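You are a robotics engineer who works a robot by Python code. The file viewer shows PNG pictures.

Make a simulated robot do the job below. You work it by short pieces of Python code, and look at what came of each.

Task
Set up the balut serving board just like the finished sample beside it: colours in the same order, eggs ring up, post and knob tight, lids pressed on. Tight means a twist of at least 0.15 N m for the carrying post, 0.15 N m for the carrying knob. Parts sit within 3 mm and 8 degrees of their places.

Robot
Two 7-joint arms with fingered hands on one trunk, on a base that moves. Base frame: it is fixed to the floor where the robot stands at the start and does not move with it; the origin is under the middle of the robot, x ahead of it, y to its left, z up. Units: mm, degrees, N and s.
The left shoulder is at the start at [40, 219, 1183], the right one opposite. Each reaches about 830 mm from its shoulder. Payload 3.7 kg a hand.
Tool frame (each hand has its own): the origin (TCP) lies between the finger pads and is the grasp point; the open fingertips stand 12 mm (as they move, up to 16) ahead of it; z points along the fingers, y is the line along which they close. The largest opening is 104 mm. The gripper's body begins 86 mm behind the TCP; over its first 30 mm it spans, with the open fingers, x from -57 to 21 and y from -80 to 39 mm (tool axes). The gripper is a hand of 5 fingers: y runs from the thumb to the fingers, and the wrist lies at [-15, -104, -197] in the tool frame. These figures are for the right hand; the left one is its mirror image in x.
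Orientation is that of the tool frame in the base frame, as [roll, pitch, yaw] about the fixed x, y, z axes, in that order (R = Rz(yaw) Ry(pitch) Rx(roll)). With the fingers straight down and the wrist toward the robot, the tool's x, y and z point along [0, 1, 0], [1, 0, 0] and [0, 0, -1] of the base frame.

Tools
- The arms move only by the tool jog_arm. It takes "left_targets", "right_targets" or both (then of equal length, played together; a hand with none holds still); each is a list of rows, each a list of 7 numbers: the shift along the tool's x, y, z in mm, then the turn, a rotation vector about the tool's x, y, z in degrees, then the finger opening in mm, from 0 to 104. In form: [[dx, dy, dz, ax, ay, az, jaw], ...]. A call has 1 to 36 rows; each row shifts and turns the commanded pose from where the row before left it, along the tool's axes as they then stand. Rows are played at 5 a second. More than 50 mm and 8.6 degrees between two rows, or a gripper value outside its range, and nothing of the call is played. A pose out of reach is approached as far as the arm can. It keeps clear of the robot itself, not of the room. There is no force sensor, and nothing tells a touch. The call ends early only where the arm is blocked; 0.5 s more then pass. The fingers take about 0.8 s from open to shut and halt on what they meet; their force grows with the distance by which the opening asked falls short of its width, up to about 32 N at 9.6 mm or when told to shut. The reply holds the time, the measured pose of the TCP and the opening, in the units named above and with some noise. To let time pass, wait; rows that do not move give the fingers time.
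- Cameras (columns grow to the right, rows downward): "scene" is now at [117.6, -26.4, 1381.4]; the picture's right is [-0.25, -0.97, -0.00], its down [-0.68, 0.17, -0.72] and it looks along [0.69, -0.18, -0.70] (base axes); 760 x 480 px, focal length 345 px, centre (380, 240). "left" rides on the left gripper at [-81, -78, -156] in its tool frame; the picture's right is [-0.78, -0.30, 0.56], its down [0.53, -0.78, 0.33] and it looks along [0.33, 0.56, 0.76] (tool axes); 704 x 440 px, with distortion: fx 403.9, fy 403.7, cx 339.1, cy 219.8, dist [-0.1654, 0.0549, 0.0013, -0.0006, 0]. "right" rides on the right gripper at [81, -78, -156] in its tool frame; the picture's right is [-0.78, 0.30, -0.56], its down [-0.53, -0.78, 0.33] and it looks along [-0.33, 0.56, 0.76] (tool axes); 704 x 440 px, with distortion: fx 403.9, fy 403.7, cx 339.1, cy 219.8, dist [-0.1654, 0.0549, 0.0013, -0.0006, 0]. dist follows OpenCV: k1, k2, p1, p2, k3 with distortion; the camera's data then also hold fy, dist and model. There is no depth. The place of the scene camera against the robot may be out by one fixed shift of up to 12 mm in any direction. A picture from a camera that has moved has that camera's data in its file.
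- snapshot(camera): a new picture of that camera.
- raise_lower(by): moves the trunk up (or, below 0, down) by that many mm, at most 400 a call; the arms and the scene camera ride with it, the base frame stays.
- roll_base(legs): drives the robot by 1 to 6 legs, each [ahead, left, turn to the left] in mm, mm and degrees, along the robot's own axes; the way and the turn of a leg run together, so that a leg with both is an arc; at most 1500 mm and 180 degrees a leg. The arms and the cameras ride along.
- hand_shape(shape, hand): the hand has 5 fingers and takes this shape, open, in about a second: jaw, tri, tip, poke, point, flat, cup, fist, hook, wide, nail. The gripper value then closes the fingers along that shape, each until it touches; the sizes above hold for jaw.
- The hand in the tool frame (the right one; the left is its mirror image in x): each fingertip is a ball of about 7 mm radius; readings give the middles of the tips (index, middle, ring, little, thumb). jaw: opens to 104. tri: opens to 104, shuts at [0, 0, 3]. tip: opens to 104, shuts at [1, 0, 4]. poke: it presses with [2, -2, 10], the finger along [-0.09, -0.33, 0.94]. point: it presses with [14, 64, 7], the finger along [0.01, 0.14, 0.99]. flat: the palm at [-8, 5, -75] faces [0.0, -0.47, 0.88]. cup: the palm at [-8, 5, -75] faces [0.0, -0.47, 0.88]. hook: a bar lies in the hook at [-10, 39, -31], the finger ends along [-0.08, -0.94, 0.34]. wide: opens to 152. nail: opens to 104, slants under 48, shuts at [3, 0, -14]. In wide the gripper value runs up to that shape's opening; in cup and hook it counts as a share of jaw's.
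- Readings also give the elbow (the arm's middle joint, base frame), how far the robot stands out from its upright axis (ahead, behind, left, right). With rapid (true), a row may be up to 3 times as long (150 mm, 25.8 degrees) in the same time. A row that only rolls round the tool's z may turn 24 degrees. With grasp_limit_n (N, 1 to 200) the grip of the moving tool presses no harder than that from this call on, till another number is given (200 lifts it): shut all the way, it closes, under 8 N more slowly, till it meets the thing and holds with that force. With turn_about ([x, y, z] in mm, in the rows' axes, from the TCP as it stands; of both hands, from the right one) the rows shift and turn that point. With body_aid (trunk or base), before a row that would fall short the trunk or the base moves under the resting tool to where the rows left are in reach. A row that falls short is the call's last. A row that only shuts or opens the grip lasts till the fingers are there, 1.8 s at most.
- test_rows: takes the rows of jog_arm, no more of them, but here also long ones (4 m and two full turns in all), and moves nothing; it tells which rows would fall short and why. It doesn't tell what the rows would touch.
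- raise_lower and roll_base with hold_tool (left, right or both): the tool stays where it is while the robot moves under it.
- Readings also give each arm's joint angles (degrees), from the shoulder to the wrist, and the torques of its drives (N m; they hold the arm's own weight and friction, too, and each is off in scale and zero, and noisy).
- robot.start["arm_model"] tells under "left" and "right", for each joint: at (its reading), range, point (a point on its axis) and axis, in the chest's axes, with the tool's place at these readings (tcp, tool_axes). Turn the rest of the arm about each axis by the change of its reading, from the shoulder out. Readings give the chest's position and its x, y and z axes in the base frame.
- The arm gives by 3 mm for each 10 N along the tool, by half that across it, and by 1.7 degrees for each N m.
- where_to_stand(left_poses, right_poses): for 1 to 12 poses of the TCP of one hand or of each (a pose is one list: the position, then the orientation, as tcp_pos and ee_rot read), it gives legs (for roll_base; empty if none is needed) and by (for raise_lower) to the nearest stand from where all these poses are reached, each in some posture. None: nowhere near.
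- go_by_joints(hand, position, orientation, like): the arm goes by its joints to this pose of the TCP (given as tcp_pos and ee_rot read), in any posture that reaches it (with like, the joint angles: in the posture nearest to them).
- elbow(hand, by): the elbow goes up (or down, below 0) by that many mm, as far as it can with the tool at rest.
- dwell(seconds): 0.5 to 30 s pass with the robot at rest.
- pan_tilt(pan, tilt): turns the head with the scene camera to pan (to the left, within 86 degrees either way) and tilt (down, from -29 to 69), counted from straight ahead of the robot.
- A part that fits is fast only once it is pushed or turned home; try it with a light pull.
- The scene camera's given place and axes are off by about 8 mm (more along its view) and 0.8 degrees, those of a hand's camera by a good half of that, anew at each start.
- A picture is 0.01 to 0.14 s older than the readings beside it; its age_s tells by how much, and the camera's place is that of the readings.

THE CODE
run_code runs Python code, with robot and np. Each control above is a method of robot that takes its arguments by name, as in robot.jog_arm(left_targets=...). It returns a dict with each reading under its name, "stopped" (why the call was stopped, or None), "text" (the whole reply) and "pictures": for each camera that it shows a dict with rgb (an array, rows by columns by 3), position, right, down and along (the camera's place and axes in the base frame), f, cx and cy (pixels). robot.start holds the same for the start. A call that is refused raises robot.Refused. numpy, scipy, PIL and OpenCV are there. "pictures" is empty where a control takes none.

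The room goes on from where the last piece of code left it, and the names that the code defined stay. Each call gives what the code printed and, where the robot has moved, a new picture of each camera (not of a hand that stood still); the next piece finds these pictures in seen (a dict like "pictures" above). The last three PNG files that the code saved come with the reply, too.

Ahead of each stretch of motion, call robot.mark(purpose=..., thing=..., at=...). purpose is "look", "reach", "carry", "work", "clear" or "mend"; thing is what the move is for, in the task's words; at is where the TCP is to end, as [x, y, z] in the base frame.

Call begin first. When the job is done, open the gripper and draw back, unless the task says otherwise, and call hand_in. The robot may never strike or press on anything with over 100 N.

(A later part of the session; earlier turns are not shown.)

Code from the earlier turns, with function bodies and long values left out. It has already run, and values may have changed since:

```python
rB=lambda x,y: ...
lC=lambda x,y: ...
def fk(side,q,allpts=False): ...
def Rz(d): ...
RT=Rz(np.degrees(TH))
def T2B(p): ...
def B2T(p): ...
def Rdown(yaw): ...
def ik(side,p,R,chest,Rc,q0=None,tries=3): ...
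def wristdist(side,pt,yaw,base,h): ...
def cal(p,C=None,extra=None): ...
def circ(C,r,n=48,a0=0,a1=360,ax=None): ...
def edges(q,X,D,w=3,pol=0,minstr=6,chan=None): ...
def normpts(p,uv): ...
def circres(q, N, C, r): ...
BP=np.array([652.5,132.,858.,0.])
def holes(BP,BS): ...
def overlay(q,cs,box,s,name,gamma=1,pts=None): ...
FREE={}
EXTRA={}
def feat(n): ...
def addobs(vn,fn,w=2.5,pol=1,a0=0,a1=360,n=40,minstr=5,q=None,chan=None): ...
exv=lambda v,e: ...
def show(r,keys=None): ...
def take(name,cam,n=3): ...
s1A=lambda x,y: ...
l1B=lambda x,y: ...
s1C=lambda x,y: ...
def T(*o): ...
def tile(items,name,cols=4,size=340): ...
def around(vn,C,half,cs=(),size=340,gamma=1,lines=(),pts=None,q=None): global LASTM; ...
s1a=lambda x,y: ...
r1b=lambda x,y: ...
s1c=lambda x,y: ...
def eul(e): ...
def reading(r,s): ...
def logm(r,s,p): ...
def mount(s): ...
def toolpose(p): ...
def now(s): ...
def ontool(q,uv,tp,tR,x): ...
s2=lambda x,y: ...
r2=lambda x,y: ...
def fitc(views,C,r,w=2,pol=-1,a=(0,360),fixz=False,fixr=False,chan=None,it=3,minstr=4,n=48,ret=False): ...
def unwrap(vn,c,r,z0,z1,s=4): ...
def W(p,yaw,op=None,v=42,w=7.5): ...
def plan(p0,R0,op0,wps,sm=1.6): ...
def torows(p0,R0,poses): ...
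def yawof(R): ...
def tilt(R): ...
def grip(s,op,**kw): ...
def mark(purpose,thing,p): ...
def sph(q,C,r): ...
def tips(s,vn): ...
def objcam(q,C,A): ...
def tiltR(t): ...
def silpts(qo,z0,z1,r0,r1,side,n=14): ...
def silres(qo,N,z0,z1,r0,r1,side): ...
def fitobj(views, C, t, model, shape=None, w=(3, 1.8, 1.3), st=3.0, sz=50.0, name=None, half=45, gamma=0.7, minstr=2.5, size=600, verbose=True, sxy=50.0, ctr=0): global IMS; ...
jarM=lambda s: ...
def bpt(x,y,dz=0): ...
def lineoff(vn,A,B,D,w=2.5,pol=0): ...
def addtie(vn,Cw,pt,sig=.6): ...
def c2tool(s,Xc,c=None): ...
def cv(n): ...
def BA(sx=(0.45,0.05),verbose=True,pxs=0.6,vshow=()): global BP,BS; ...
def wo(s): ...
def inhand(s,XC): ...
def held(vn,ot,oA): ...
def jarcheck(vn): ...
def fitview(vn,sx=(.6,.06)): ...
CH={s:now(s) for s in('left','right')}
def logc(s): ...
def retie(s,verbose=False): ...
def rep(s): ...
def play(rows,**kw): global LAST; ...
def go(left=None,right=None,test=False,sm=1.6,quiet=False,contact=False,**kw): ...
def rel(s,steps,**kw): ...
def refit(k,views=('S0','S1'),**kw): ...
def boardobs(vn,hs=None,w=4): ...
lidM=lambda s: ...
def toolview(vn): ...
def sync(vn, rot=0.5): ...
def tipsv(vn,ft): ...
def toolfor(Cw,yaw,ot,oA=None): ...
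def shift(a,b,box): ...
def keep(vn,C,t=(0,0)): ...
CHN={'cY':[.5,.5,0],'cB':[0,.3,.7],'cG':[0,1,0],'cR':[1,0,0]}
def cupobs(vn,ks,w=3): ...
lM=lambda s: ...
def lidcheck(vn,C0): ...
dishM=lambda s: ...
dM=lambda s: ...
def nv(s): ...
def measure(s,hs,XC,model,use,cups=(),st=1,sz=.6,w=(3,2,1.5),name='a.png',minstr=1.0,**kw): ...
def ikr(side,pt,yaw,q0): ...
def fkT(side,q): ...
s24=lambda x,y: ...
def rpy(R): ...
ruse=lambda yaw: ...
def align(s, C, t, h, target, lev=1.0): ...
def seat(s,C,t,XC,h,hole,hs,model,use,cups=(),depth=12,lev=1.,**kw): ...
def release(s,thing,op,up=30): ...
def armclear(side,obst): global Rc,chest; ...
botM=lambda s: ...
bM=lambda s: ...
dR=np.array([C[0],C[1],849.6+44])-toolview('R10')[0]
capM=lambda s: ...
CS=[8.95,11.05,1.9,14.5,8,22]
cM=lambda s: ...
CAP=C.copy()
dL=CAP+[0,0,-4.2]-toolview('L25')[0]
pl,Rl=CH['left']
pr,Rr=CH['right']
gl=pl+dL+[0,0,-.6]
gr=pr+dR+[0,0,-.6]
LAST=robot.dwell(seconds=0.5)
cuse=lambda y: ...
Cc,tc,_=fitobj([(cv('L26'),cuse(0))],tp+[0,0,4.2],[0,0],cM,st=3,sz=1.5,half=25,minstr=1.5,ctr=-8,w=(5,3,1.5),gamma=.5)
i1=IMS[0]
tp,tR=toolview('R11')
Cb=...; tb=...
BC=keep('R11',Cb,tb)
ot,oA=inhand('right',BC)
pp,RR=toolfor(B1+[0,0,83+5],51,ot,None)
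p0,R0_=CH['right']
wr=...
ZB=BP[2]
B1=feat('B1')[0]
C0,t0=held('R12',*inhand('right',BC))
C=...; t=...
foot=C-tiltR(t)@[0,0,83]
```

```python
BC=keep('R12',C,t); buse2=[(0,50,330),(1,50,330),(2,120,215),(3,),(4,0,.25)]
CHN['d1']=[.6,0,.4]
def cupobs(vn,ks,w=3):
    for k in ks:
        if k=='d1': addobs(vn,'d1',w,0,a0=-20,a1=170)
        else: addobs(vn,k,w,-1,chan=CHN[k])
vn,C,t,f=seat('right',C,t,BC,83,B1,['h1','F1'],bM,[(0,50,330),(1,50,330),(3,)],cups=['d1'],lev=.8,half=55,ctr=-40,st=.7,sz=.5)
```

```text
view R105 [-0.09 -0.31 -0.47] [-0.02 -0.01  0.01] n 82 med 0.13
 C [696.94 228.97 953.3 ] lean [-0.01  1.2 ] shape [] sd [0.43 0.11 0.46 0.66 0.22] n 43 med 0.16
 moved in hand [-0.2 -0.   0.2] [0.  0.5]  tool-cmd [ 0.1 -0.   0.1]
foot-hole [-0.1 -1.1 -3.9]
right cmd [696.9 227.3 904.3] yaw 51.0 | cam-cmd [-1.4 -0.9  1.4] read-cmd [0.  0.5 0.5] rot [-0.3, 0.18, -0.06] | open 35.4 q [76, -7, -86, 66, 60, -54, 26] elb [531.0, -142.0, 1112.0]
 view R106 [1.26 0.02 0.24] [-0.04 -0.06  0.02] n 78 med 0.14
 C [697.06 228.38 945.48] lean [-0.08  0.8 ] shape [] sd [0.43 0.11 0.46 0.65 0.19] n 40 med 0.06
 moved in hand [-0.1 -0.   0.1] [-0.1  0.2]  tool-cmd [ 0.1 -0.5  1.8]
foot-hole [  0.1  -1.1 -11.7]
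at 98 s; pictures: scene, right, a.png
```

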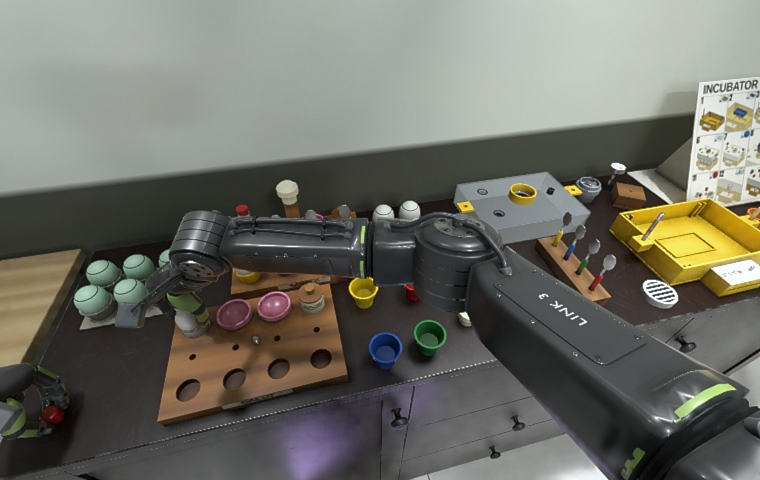

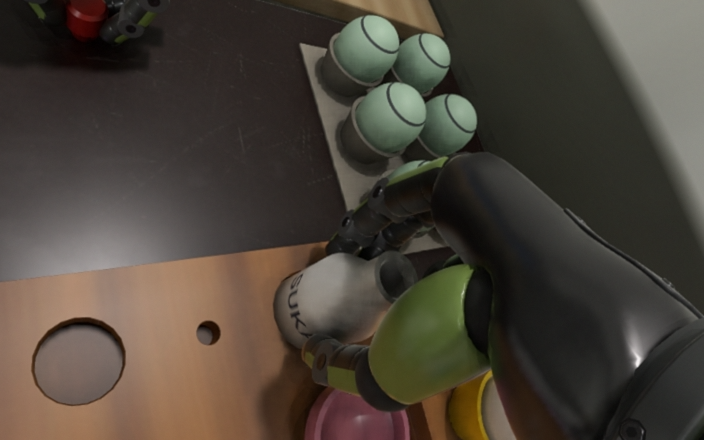

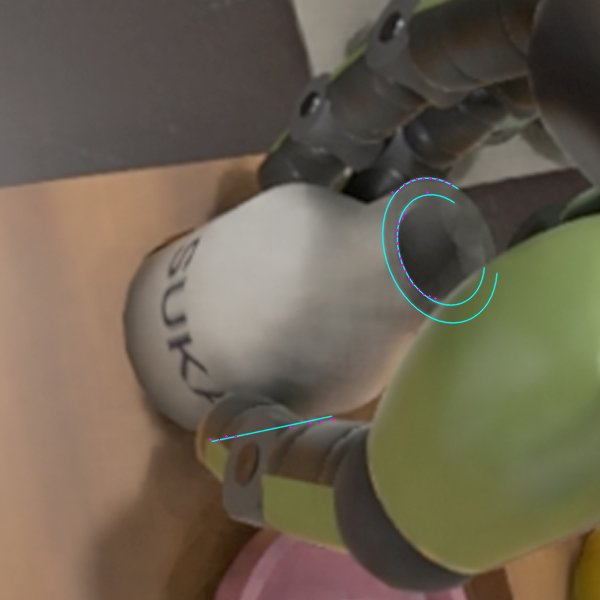

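```python
take('L27','left',6); EXTRA['L27']=np.r_[RT@(CH['left'][0]-toolview('L27')[0]),0,0,0]
tp,tR=toolview('L27')
Cc,tc,_=fitobj([(cv('L27'),[(0,150,330),(1,170,460),(2,215,325),(3,.3,1)])],tp+[1,0,4.5],[1,0],cM,st=5,sz=1.5,half=22,minstr=1.2,ctr=-8,w=(3,2,1.3,1.2),gamma=.5); i1=IMS[0]; print(tR.T@(Cc-tp))
C2,t2,_=fitobj([(cv('R12'),[(1,0,360),(2,220,330),(3,),(4,)])],Cc,tc,cM,st=5,sz=2,half=22,minstr=1.2,ctr=-8,w=(3,2,1.3,1.2),gamma=.5)
tile([i1,IMS[0]],'a.png',2,700)
release('right','vinegar bottle',58,62)
cY=FREE['cY'][:3]
mark('reach','yellow cup',cY)
go(right=[W([690,150,985],42,62),W(cY+[0,25,70],22,72),W(cY+[0,0,42],20,72,v=22)])
take('R13','right');take('S27','scene',6)
```

```text
C [602.61 416.54 872.61] lean [2.57 0.1 ] shape [] sd [0.45 0.38 0.81 0.74 0.47] n 84 med 0.13
[-0.8  1.6 -6. ]
 C [603.87 417.42 872.33] lean [6.76 0.59] shape [] sd [0.14 0.96 1.07 0.64 0.66] n 71 med 0.21
right cmd [695.1 -64.3 934.1] yaw 20.0 | cam-cmd [-1.3 -0.6  0.5] read-cmd [-0.8 -1.6  0.3] rot [-0.14, -0.05, 0.35] | open 73.0 q [82, 40, -89, 110, 52, -66, 58] elb [485.0, -388.0, 1145.0]
at 103 s; pictures: scene, right, a.png
```

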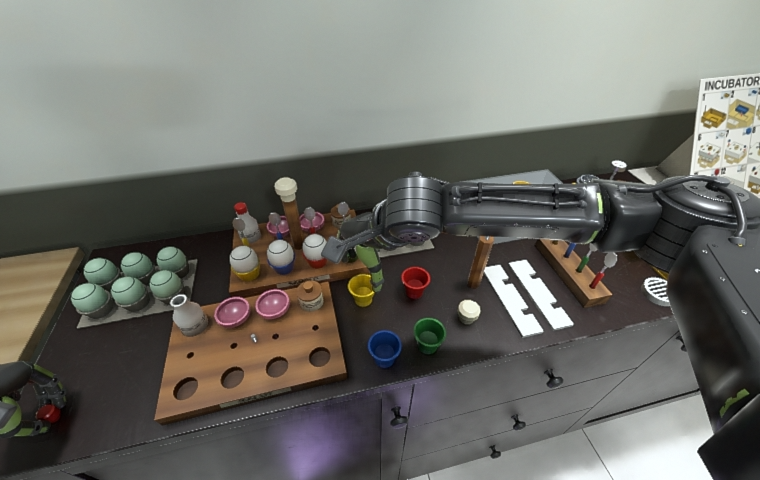

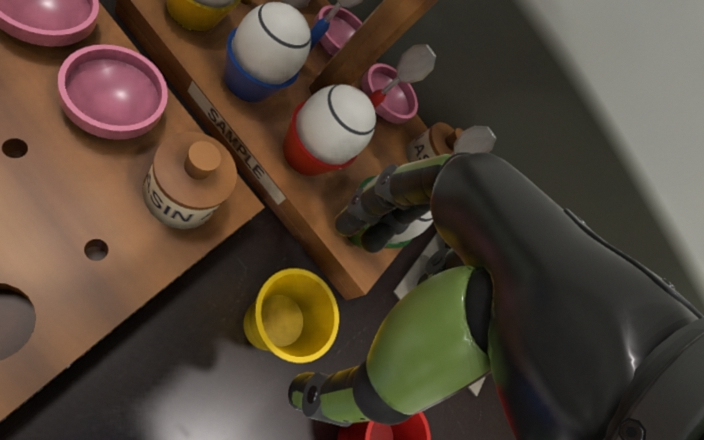

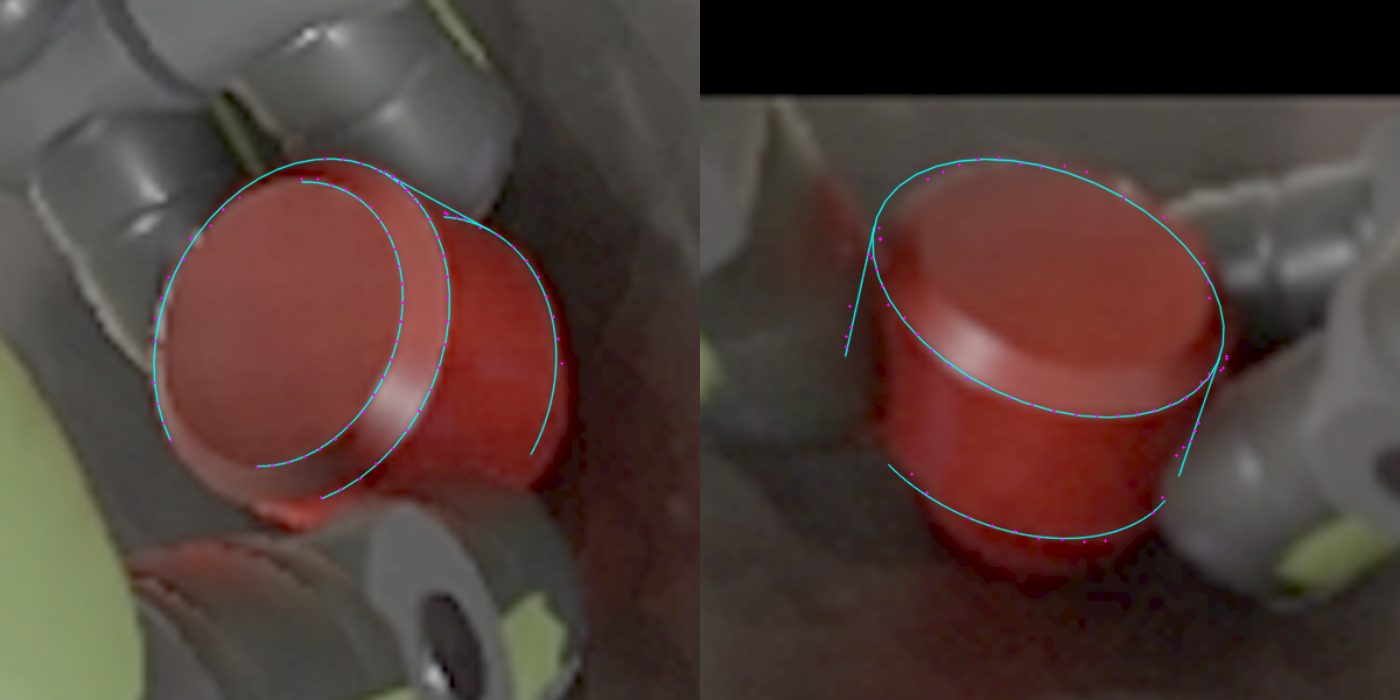

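```python
def outline(q,C,t,md,idx=None):
    A=tiltR(t); qo=objcam(q,C,A); L=[]
    for i,m in enumerate(md):
        if idx is not None and i not in idx: continue
        X=circ([0,0,m[1]],m[2],40,0,359.9)[0] if m[0]=='c' else silpts(qo,*m[1:6])[0]
        L.append(X@A.T+C)
    return L
ims=[]
for v in('L27','R12'):
    for tt in([0,0],[-4,0]):
        Cx=np.array([602.3,416.8,872.1]) if v=='L27' else np.array([603.9,417.4,872.3])
        ims.append(around(v,Cx-[0,0,8],22,lines=outline(cv(v),Cx,tt,cM(0)),size=600,gamma=.55))
tile(ims,'a.png',2,600)
```

```text
at 103 s; pictures: a.png
```

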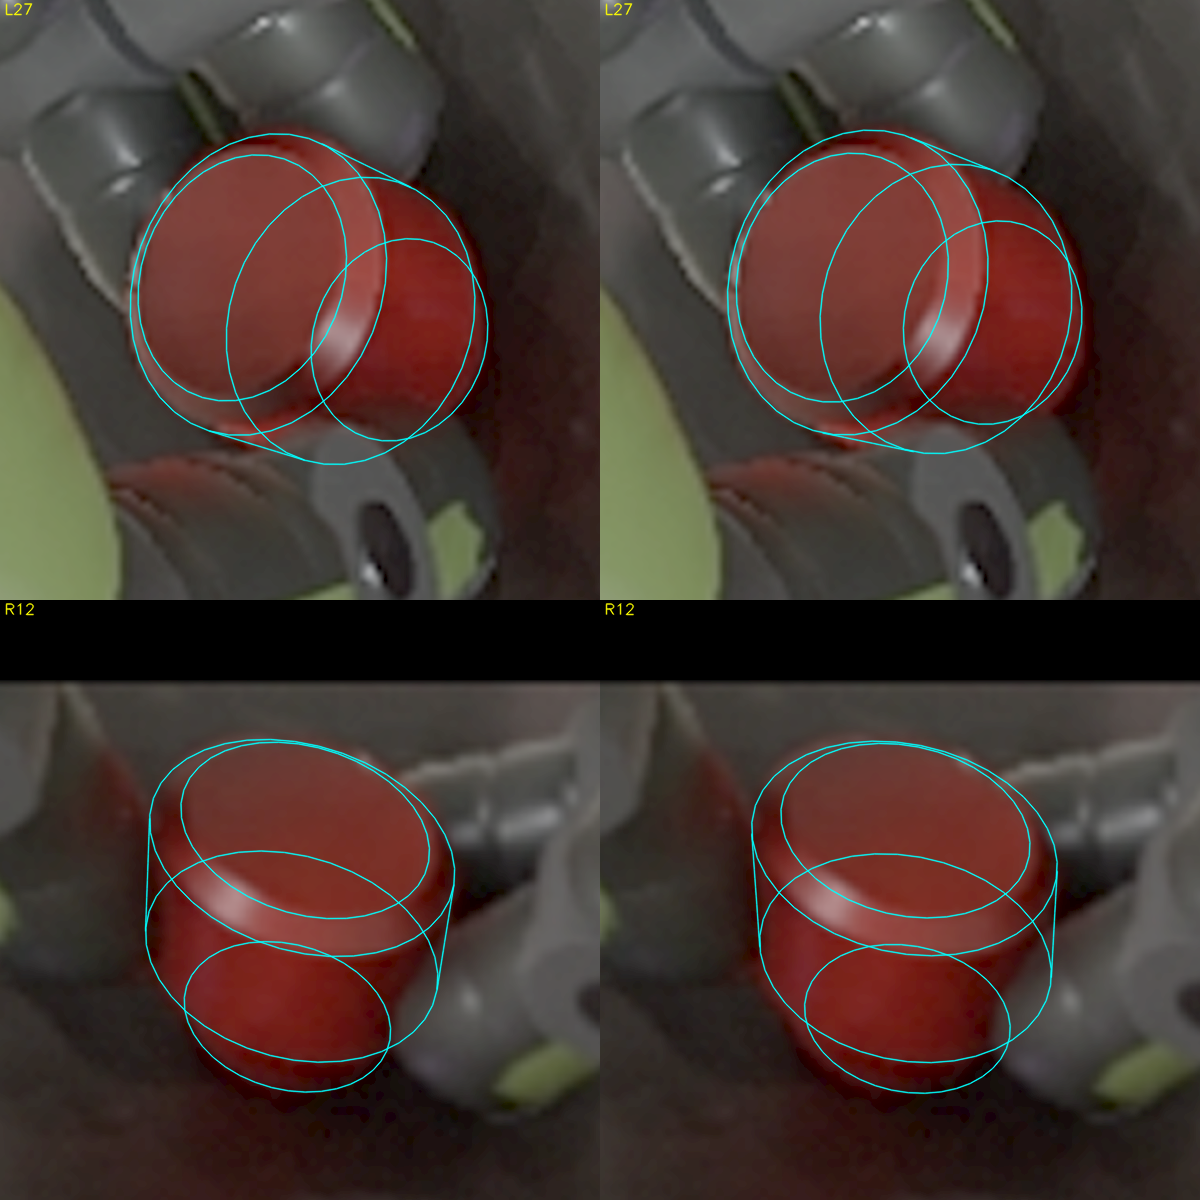

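```python
CC=keep('L27',[602.3,416.8,872.1],[0.5,0]); ot,oA=inhand('left',CC); print(ot)
MO=feat('B1')[0]+[0,0,71]
pp,RR=toolfor(MO+[0,0,22+12],0,ot,None); p0,R0_=CH['left']; print(pp)
mark('carry','bottle stopper',pp-[0,0,20])
go(left=[W(p0+[0,0,20],R0_,v=14),W(p0+[15,-30,95],R0_,v=30),W(pp+[-12,28,14],RR,v=34),W(pp,RR,v=12)],sm=2)
take('L28','left',5);take('S28','scene',6)
```

```text
[-0.6  1.3 -5.5]
[695.8 228.9 973.7]
left cmd [695.8 228.9 973.7] yaw -0.0 | cam-cmd [ 1.  -0.3  0.4] read-cmd [0.5 0.2 0.3] rot [-0.0, 0.23, 0.0] | open 16.6 q [85, 55, -86, 116, -126, 74, -115] elb [430.0, 489.0, 1166.0]
at 106 s; pictures: scene, left
```

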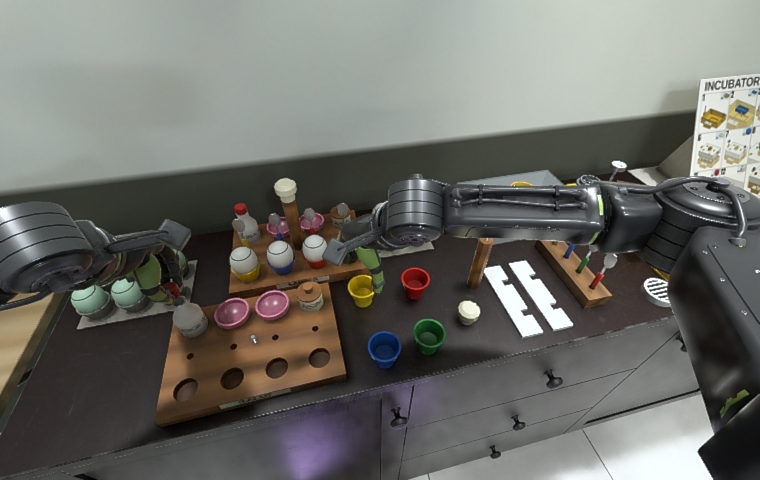

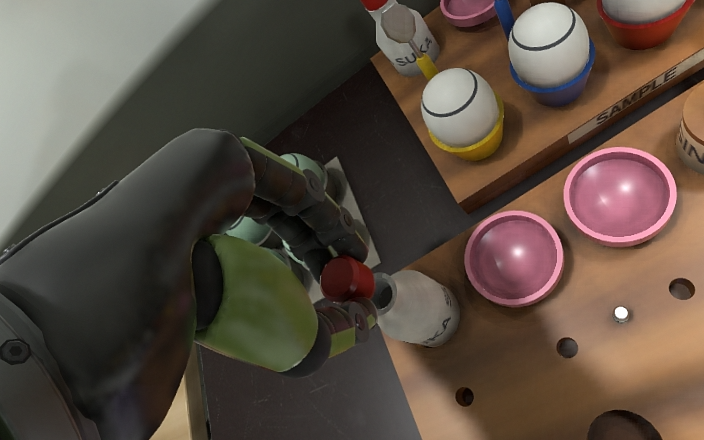

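```python
def cupobs(vn,ks,w=3):
    for k in ks:
        if k in('d1','d2'): 
            q=cv(vn); d=FREE[k][:2]-q['position'][:2]; a=np.degrees(np.arctan2(d[1],d[0])); addobs(vn,k,w,0,a0=a-95,a1=a+95)
        else: addobs(vn,k,w,-1,chan=CHN[k])
boardobs('L28',['h1','h2','h3']); boardobs('S28',['h1','h2','h3','h4','F1','F2','F3','F4'],3); boardobs('R13',['h3','h4'])
FREE['d2']=np.r_[feat('B3')[0]+[0,0,20],28.05]
for vn in('L28','S28','R13'): cupobs(vn,['d1','d2'])
cupobs('R13',['cY']); cupobs('S28',['cB','cG','cR'])
BA(sx=(1,.06),vshow=['L28','R13','S28']); ZB=BP[2];ZT=ZB-24; B1=feat('B1')[0]
print(FREE['d1'][:3]-feat('B2')[0],FREE['d2'][:3]-feat('B3')[0])
sync('L28')
C0,t0=held('L28',*inhand('left',CC)); print(C0,t0)
Cc,tc,_=fitobj([(cv('L28'),[(0,150,330),(1,170,460),(2,215,235),(2,300,335),(3,.3,1),(5,235,300)])],C0,t0,cM,st=2,sz=.5,half=22,minstr=1.2,ctr=-8,w=(2,1.3,1.2),gamma=.5); i1=IMS[0]
Cb,tb,_=fitobj([(cv('L28'),[(0,160,340),(1,160,340),(3,),(4,)]),(cv('S27'),[(0,0,360),(1,0,360),(3,0,.6),(4,0,.6)])],B1+[0,0,71],[0,0],bM,st=.3,sz=1,half=40,minstr=1.2,ctr=-15,w=(3,2,1.3),gamma=.6)
print('mouth-hole',Cb-B1,'plug-mouth',Cc-tiltR(tc)@[0,0,22]-Cb)
tile([i1]+IMS,'a.png',3,600)
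```

```text
view L28 [-0.36  0.25  0.19] [0.   0.01 0.02] n 60 med 0.11
 view L28 [-0.36  0.25  0.18] [0.   0.01 0.01] n 60 med 0.12
 view S28 [-0.03  0.    0.1 ] [-0.   -0.01  0.  ] n 231 med 0.17
 view S28 [-0.03  0.    0.1 ] [-0. -0.  0.] n 231 med 0.18
 view R13 [ 1.11 -0.13  0.41] [-0.   -0.02 -0.01] n 37 med 0.07
 view R13 [ 1.11 -0.11  0.39] [-0.   -0.02 -0.01] n 36 med 0.08
scene [-8.77 -3.07 -7.14  0.15  0.53  0.39] [1.26 1.42 1.35 0.06 0.06 0.05] woff [0. 0. 0.]
left [-0.79  6.21  2.39  0.19 -0.02  0.11] [0.39 0.4  0.39 0.05 0.04 0.05] woff [0.62 0.38 0.03]
right [-2.03 -2.06 -1.36  0.22 -0.17  0.05] [1.22 1.06 1.49 0.06 0.06 0.05] woff [0.36 0.64 0.02]
BP [640.69 129.43 874.22  -0.17] [1.16 1.15 1.41 0.06]
BS [65.98 53.97 55.99 17.12 21.6  17.12  5.65 21.59]
L28 140 med px 0.09 [-0.37  0.25  0.4 ] [-0.    0.    0.02]
R13 116 med px 0.1 [ 0.88 -0.14  0.46] [ 0.02 -0.02 -0.03]
S28 430 med px 0.17 [ 0.38  0.07 -0.33] [ 0.01  0.02 -0.  ]
[-0.5 -0.1 20.5] [-0.3 -0.8 20.2]
 sync [1.23 0.31 0.81] [-0.    0.23  0.02]
[698.4 228.7 980. ] [ 0.5 -0.2]
 C [699.02 228.66 979.87] lean [ 1.39 -0.32] shape [] sd [0.25 0.21 0.45 0.56 0.43] n 83 med 0.13
 C [697.8  227.83 944.15] lean [-0.14 -0.25] shape [] sd [0.23 0.18 0.41 0.2  0.19] n 176 med 0.26
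mouth-hole [ 0.8 -0.4 69.9] plug-mouth [ 0.7  0.9 13.7]
at 106 s; pictures: a.png
```

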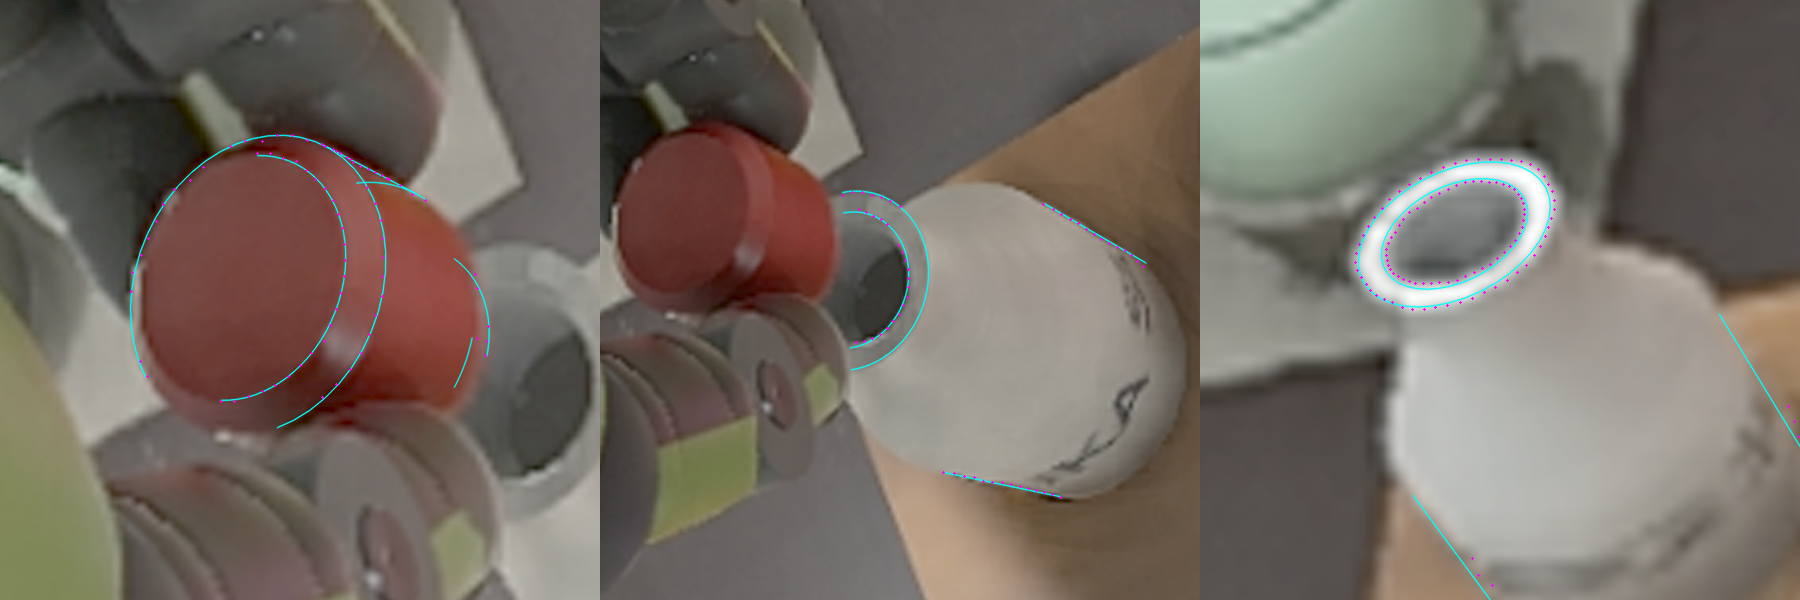

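```python
CC=keep('L28',Cc,tc); MO=Cb.copy()
p,R=align('left',Cc,tc,22,MO,.7)
mark('work','bottle stopper',p-[0,0,8])
go(left=[W(p+[0,0,3],R,v=6,w=2),W(p-[0,0,7.5],R,v=3.5)],sm=1,contact=True)
capuse=[(0,150,330),(1,170,460),(3,.3,1)]
def capcheck():
    vn,C,t=measure('left',['h1','h2','h3'],CC,cM,capuse,cups=['d1','d2'],half=30,ctr=-12,st=2,sz=1,w=(4,2,1.3)); print('top-mouth',np.round(C-MO,2),LAST['left_joint torques']); return vn,C,t
vn,C,t=capcheck()
```

```text
left cmd [696.1 228.3 953.3] yaw 0.0 | cam-cmd [-0.4 -1.4  2.6] read-cmd [-0.  -0.6  3.3] rot [-0.25, -0.25, -0.03] | open 17.2 q [82, 56, -87, 116, -130, 71, -113] elb [423.0, 488.0, 1158.0]
 view L107 [-0.22  1.03 -0.09] [0.02 0.   0.05] n 135 med 0.11
 C [697.5  227.6  961.43] lean [ 0.19 -0.56] shape [] sd [0.49 0.38 0.83 0.75 0.65] n 74 med 0.14
 moved in hand [-0.3 -0.4  0.2] [ 0.1 -0.7]  tool-cmd [-0.1  0.1  2.5]
top-mouth [-0.3 -0.2 17.3] [8.66, 0.38, 4.49, 0.4, -0.3, -0.14, -0.16]
at 107 s; pictures: scene, left, a.png
```

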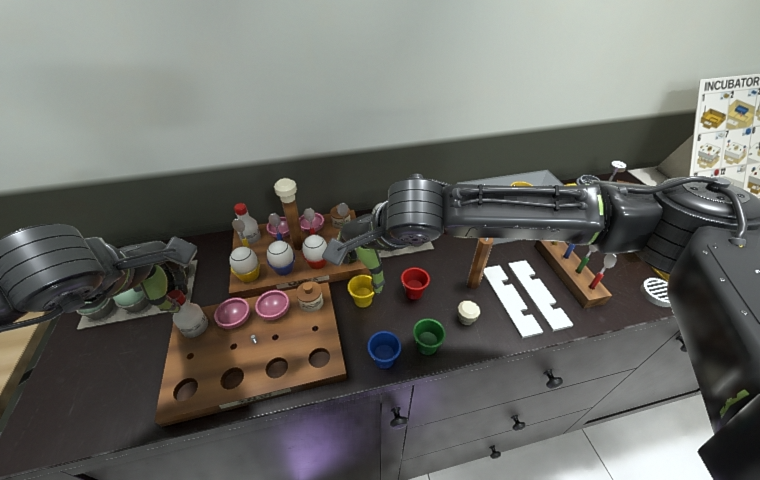

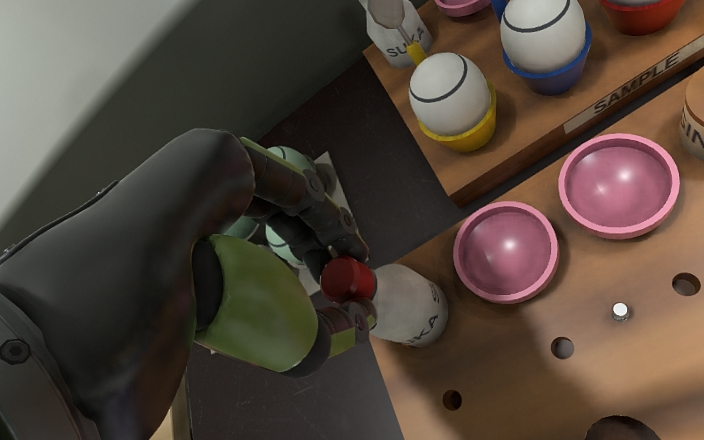

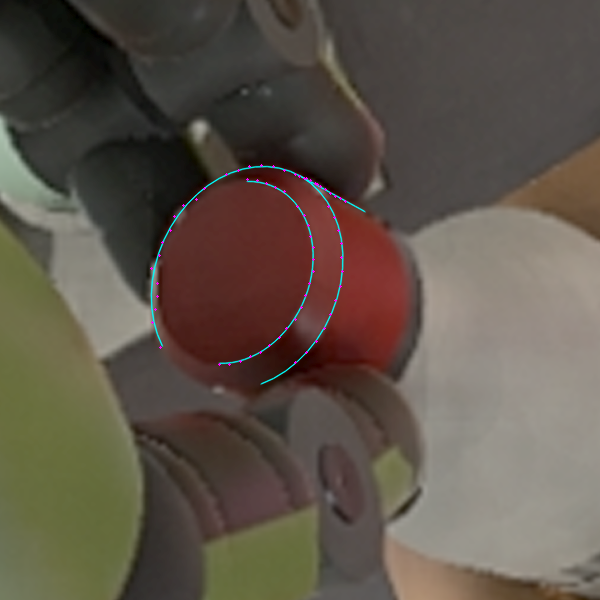

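```python
rel('left',[([0,0,-9],None,None,3)],sm=1,contact=True,grasp_limit_n=22)
LAST=robot.dwell(seconds=0.5); print(LAST['left_fingertips'],LAST['left_opening'])
vn,C,t=capcheck()
Cs,ts,_=fitobj([(cv('R9'),[(1,90,400),(0,90,270)]),(cv('S9'),[(1,0,360)]),(cv('L17'),[(1,90,330)]),(cv('L0'),[(1,0,360)])],[899,138,958],[0,0],cM,st=.01,sz=5,half=30,minstr=1.2,ctr=-8,w=(4,3,2,1.3),name='b.png',size=400); print('sample stopper top over board',Cs[2]-ZB,'mine',C[2]-ZB)
```

```text
left cmd [696.1 228.3 944.3] yaw 0.0 | cam-cmd [ 0.7 -1.3 10.4] read-cmd [ 1.6 -0.9  8.5] rot [-0.12, -0.96, -0.09] | open 15.1 q [82, 55, -87, 116, -131, 71, -113] elb [423.0, 489.0, 1157.0]
[[-9.1, 12.9, 3.9], [9.1, 11.0, 1.1], [25.9, -3.4, -66.2], [36.5, -5.8, -70.2], [-1.3, -14.6, 3.7]] 15.1
 view L108 [ 0.1  -0.53 -0.96] [-0.02  0.01  0.04] n 135 med 0.12
 C [697.17 225.67 959.81] lean [-2.1  -4.89] shape [] sd [0.48 0.37 0.81 0.87 0.7 ] n 76 med 0.20
 moved in hand [-2.1 -1.4  0.9] [-1.5 -4.9]  tool-cmd [ 1.4 -0.7  9.2]
top-mouth [-0.6 -2.2 15.7] [4.12, 0.36, 0.52, 0.2, 0.59, 0.26, -0.13]
 C [901.15 137.26 959.29] lean [-0. -0.] shape [] sd [0.27 0.1  0.12 0.01 0.01] n 193 med 0.18
sample stopper top over board 85.07362812373935 mine 85.5904936070973
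at 109 s; pictures: scene, a.png, b.png
```

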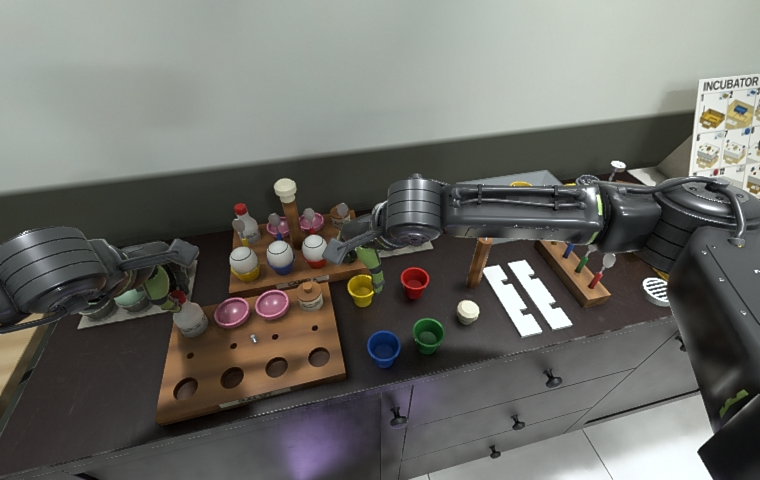

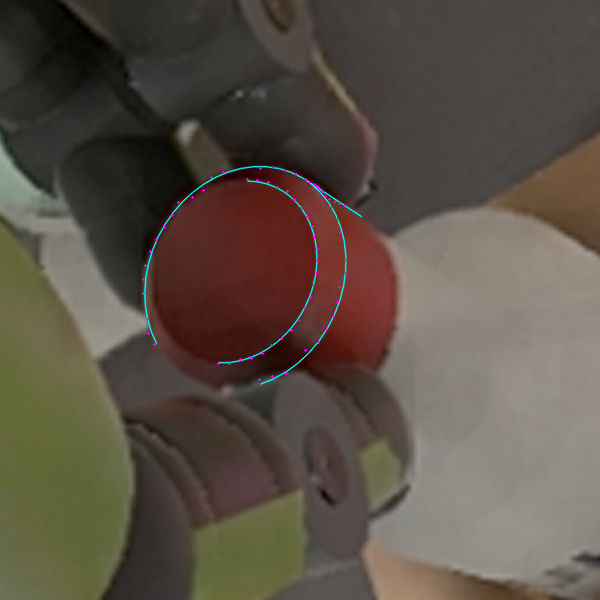

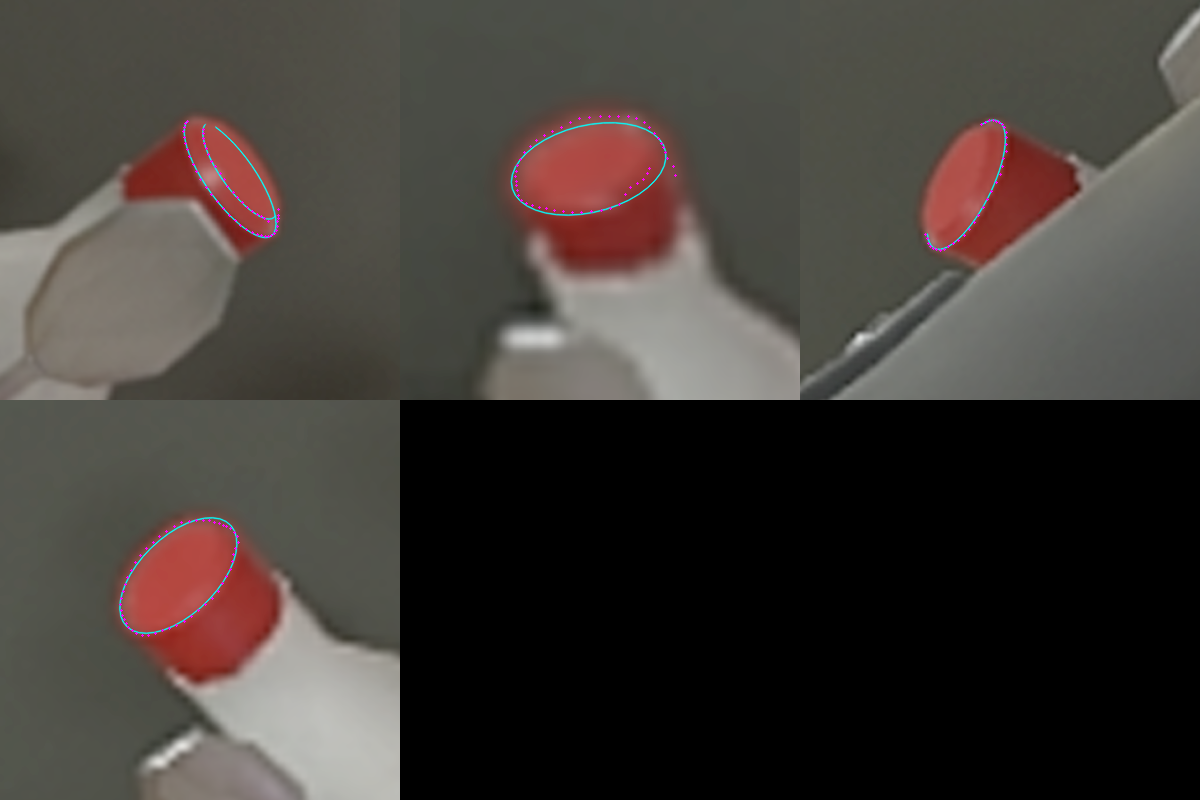

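```python
vp=vn
rel('left',[([0,0,9.5],None,None,6),([0,0,4.5],None,None,3)],sm=1,contact=True)
vn,C,t=capcheck()
for v in('L107',vp,vn): 
    Cb_,tb_,_=fitobj([(cv(v),[(3,),(4,)])],MO,[0,0],bM,st=1,sz=.1,half=40,minstr=1.2,ctr=-15,w=(4,2,1.3))
tile([around(v,B1+[0,0,45],50,[feat('B1')],size=600,gamma=.7) for v in('L107',vp,vn)],'b.png',3,600)
```

```text
left cmd [696.1 228.3 958.3] yaw 0.0 | cam-cmd [-0.9 -1.8 -0.4] read-cmd [ 0.4 -0.9 -1.6] rot [-0.16, -0.05, 0.01] | open 14.0 q [82, 56, -86, 116, -129, 72, -113] elb [422.0, 488.0, 1161.0]
 view L109 [-0.09  1.53 -0.53] [ 0.02 -0.    0.03] n 139 med 0.11
 C [697.78 228.86 962.74] lean [1.96 0.05] shape [] sd [0.48 0.38 0.81 0.69 0.58] n 76 med 0.10
 moved in hand [ 0.2  0.8 -0.1] [1.7 0. ]  tool-cmd [-0.4  0.2 -0.8]
top-mouth [-0.   1.  18.6] [11.84, 0.33, 6.55, 1.11, -0.64, -0.34, -0.07]
 C [697.6  228.05 944.15] lean [-0.37 -0.24] shape [] sd [0.75 0.69 0.1  0.67 0.63] n 33 med 0.13
 C [698.07 227.99 944.15] lean [-0.17 -0.23] shape [] sd [0.74 0.69 0.1  0.66 0.66] n 33 med 0.10
 C [697.62 228.38 944.15] lean [-0.34 -0.16] shape [] sd [0.75 0.7  0.1  0.67 0.65] n 33 med 0.11
at 110 s; pictures: scene, left, a.png, b.png
```

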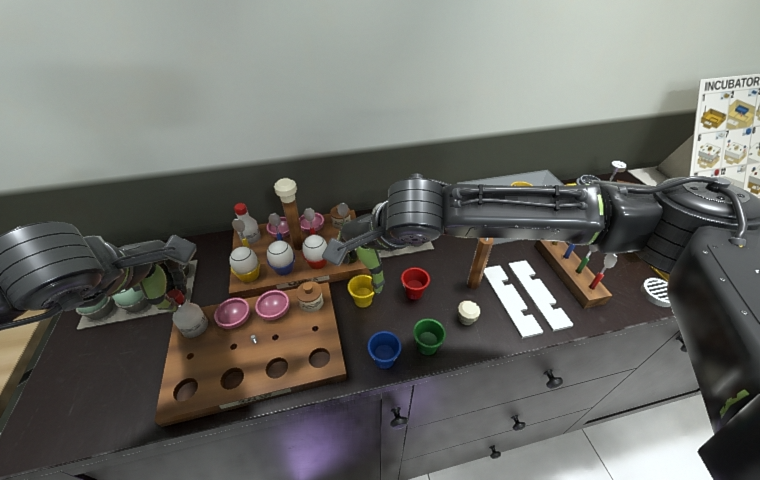

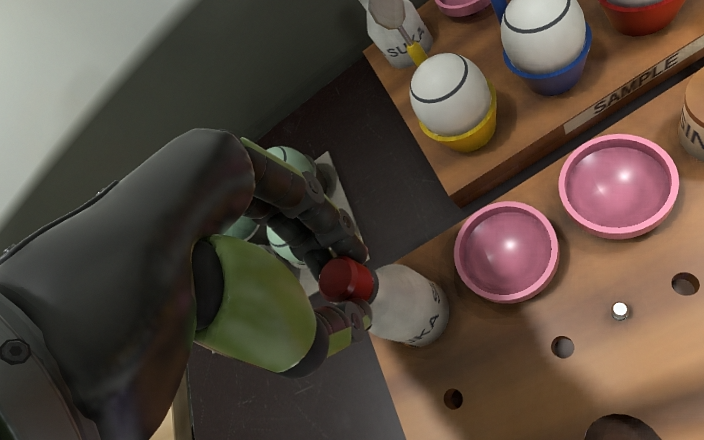

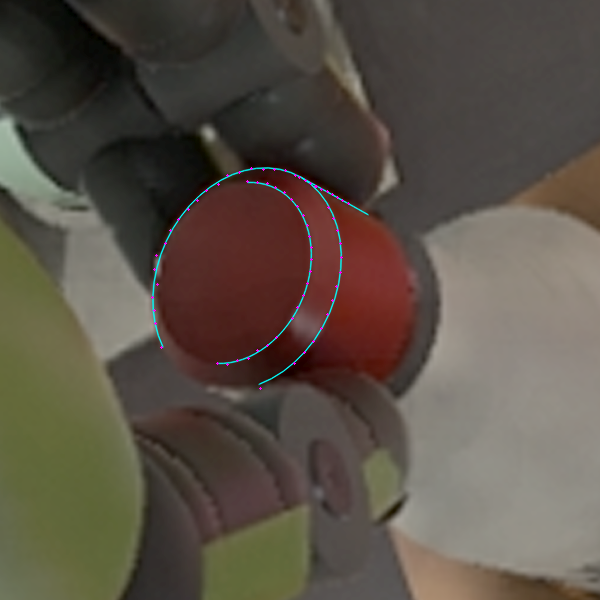

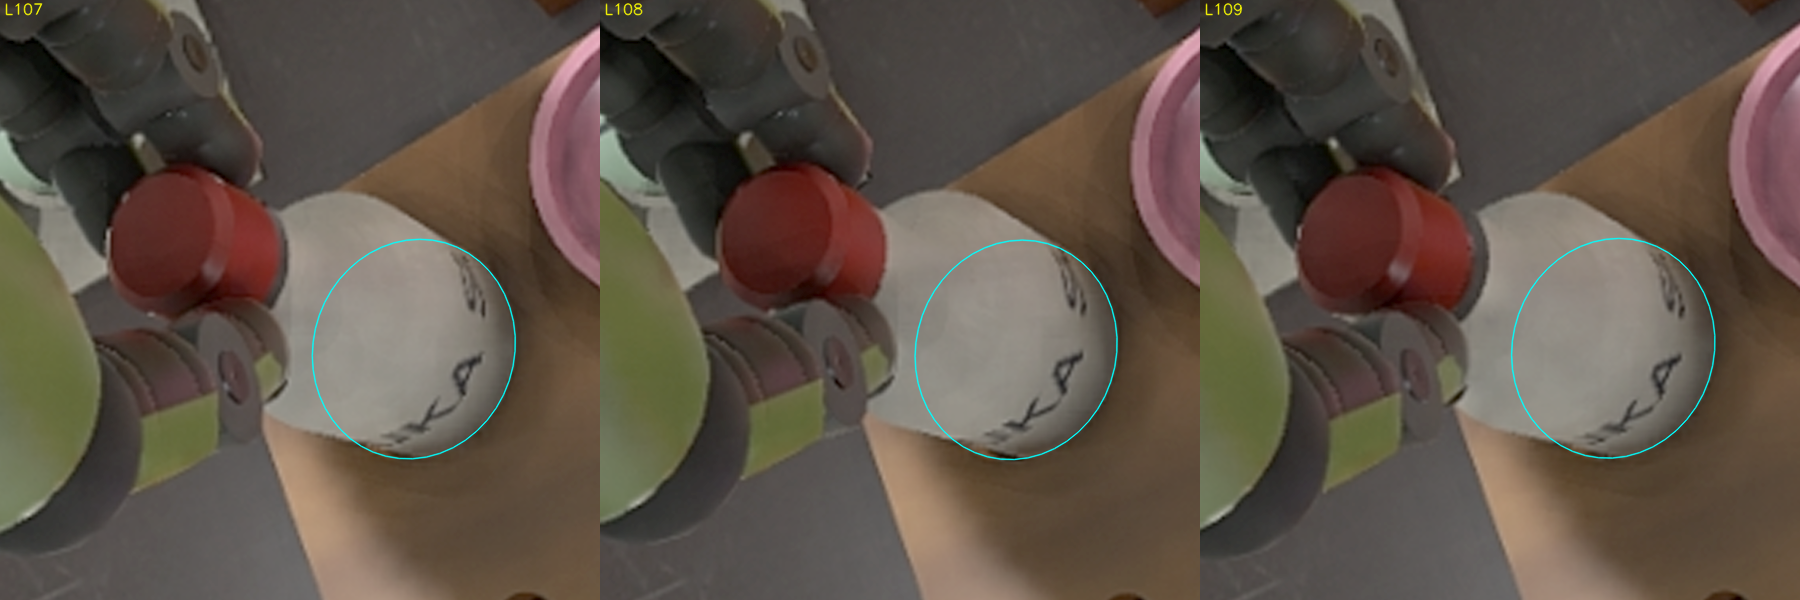

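```python
mark('mend','bottle stopper',CH['left'][0])
p0,R0_=CH['left']
go(left=[W(p0-[0,0,2.5],R0_,None,v=3),W(p0-[0,0,2.5],R0_,32),W(p0+[0,0,.5],R0_,32,v=3)],sm=1)
LAST=robot.dwell(seconds=0.5)
vn=nv('left'); take(vn,'left',5); cupobs(vn,['d1','d2'],4); boardobs(vn,['h1','h2','h3']); cupobs(vn,['d1','d2'],2); fitview(vn,(1,.08))
C,t,_=fitobj([(cv(vn),[(0,150,330),(1,140,460),(2,170,320),(3,.2,1)])],MO+[0,0,14.5],[0,0],cM,st=2,sz=2,half=30,minstr=1.2,ctr=-12,w=(4,2,1.3),name='a.png',size=700)
print('top-mouth',C-MO,'tool',toolview(vn)[0]-CH['left'][0],toolview(vn)[0]-C)
```

```text
left cmd [696.1 228.3 958.8] yaw 0.0 | cam-cmd [-1.5  0.1 -0.3] read-cmd [-1.7  0.1 -0.5] rot [-0.19, 0.06, -0.05] | open 32.9 q [82, 56, -86, 116, -129, 72, -114] elb [422.0, 488.0, 1161.0]
 view L110 [ 0.    0.98 -1.23] [0.01 0.   0.03] n 136 med 0.13
 view L110 [-0.    0.99 -1.26] [ 0.01 -0.    0.02] n 138 med 0.14
 view L110 [ 0.02  0.91 -1.27] [ 0.03 -0.    0.02] n 140 med 0.11
 C [697.23 227.99 958.17] lean [0.37 0.75] shape [] sd [0.34 0.28 0.66 0.51 0.46] n 99 med 0.14
top-mouth [-0.6  0.2 14. ] tool [ 0.2 -0.2 -0.6] [-1.   0.1 -0. ]
at 112 s; pictures: scene, left, a.png
```

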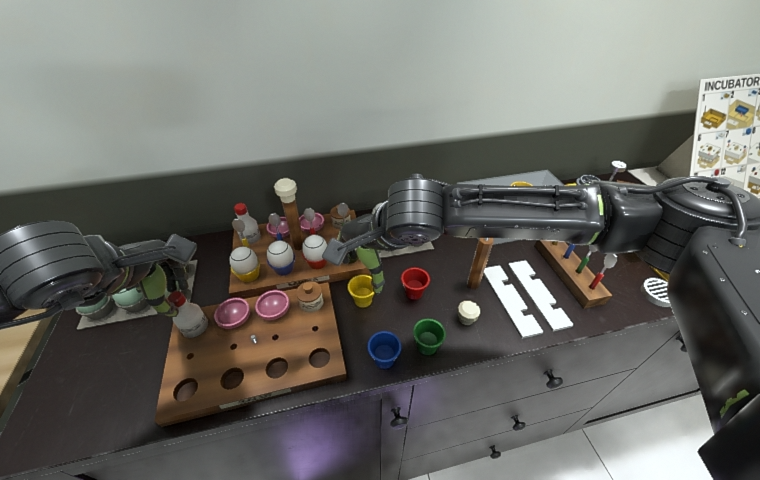

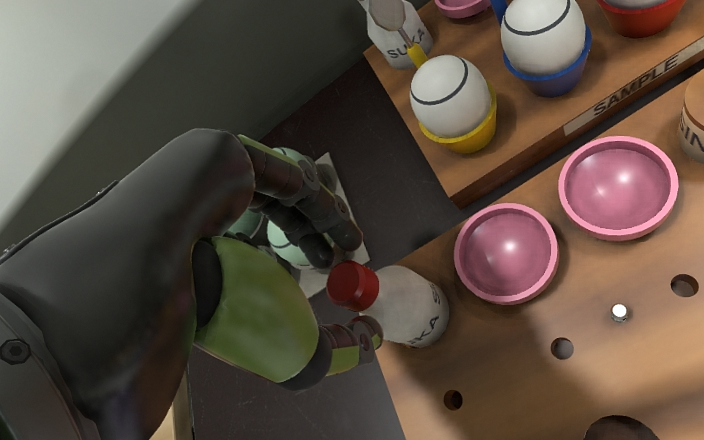

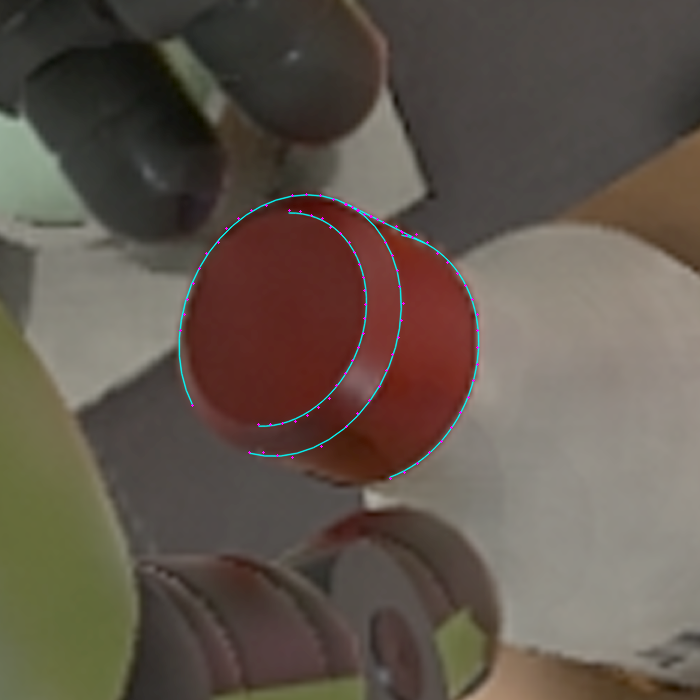

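```python
CC=keep(vn,C,[0,0])
rel('left',[([0,0,-2],None,None,3)],sm=1,quiet=True)
grip('left',9,grasp_limit_n=16)
mark('work','bottle stopper',CH['left'][0])
rel('left',[([0,0,-9],None,None,3)],sm=1,contact=True)
LAST=robot.dwell(seconds=0.5); print(LAST['left_fingertips'],LAST['left_opening'])
v1,C,t=capcheck(); i1=IMS[0]
rel('left',[([0,0,9],None,None,6),([0,0,5],None,None,3)],sm=1,contact=True)
v2,C,t=capcheck()
tile([i1,IMS[0]],'a.png',2,600)
tile([around(v,B1+[0,0,45],50,[feat('B1')],size=600,gamma=.7) for v in(vn,v1,v2)],'b.png',3,600)
```

```text
left opening 16.3 tips [[-8.3, 14.0, 3.9], [8.5, 14.0, 3.8], [0.1, -14.5, 2.0]]
left cmd [696.1 228.3 947.8] yaw 0.0 | cam-cmd [ 0.1 -0.9  7.1] read-cmd [ 0.5 -0.6  7.6] rot [-0.28, -0.56, 0.03] | open 16.8 q [82, 55, -86, 116, -130, 71, -113] elb [421.0, 490.0, 1154.0]
[[-9.4, 13.8, 3.6], [8.0, 14.3, 2.9], [25.3, -5.3, -65.0], [36.8, -5.8, -70.8], [0.1, -14.5, 2.0]] 16.9
 view L111 [-0.24  0.29 -0.13] [-0.    0.01  0.06] n 137 med 0.12
 C [697.81 227.41 954.9 ] lean [-0.4   0.41] shape [] sd [0.52 0.41 0.87 1.18 1.03] n 42 med 0.17
 moved in hand [ 0.1 -0.6  0.1] [0.2 0.3]  tool-cmd [ 0.7 -0.2  6.9]
top-mouth [ 0.  -0.4 10.8] [6.32, 0.24, 2.21, 0.19, 0.03, -0.03, -0.17]
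left cmd [696.1 228.3 961.8] yaw 0.0 | cam-cmd [-0.7 -0.2 -0.2] read-cmd [-0.8  0.8 -0.2] rot [-0.21, -0.06, -0.05] | open 16.6 q [83, 56, -86, 116, -129, 72, -114] elb [424.0, 489.0, 1157.0]
 view L112 [-0.46  0.71 -0.64] [0.02 0.01 0.08] n 140 med 0.12
 C [696.57 228.29 961.11] lean [-0.61 -1.02] shape [] sd [0.54 0.42 0.93 1.39 1.19] n 46 med 0.28
 moved in hand [ 0.2 -0.9  0.1] [-0.5 -1. ]  tool-cmd [-0.7  1.  -0.8]
top-mouth [-1.2  0.5 17. ] [11.74, 0.95, 6.73, 0.86, -0.77, -0.48, -0.08]
at 117 s; pictures: scene, left, a.png, b.png
```

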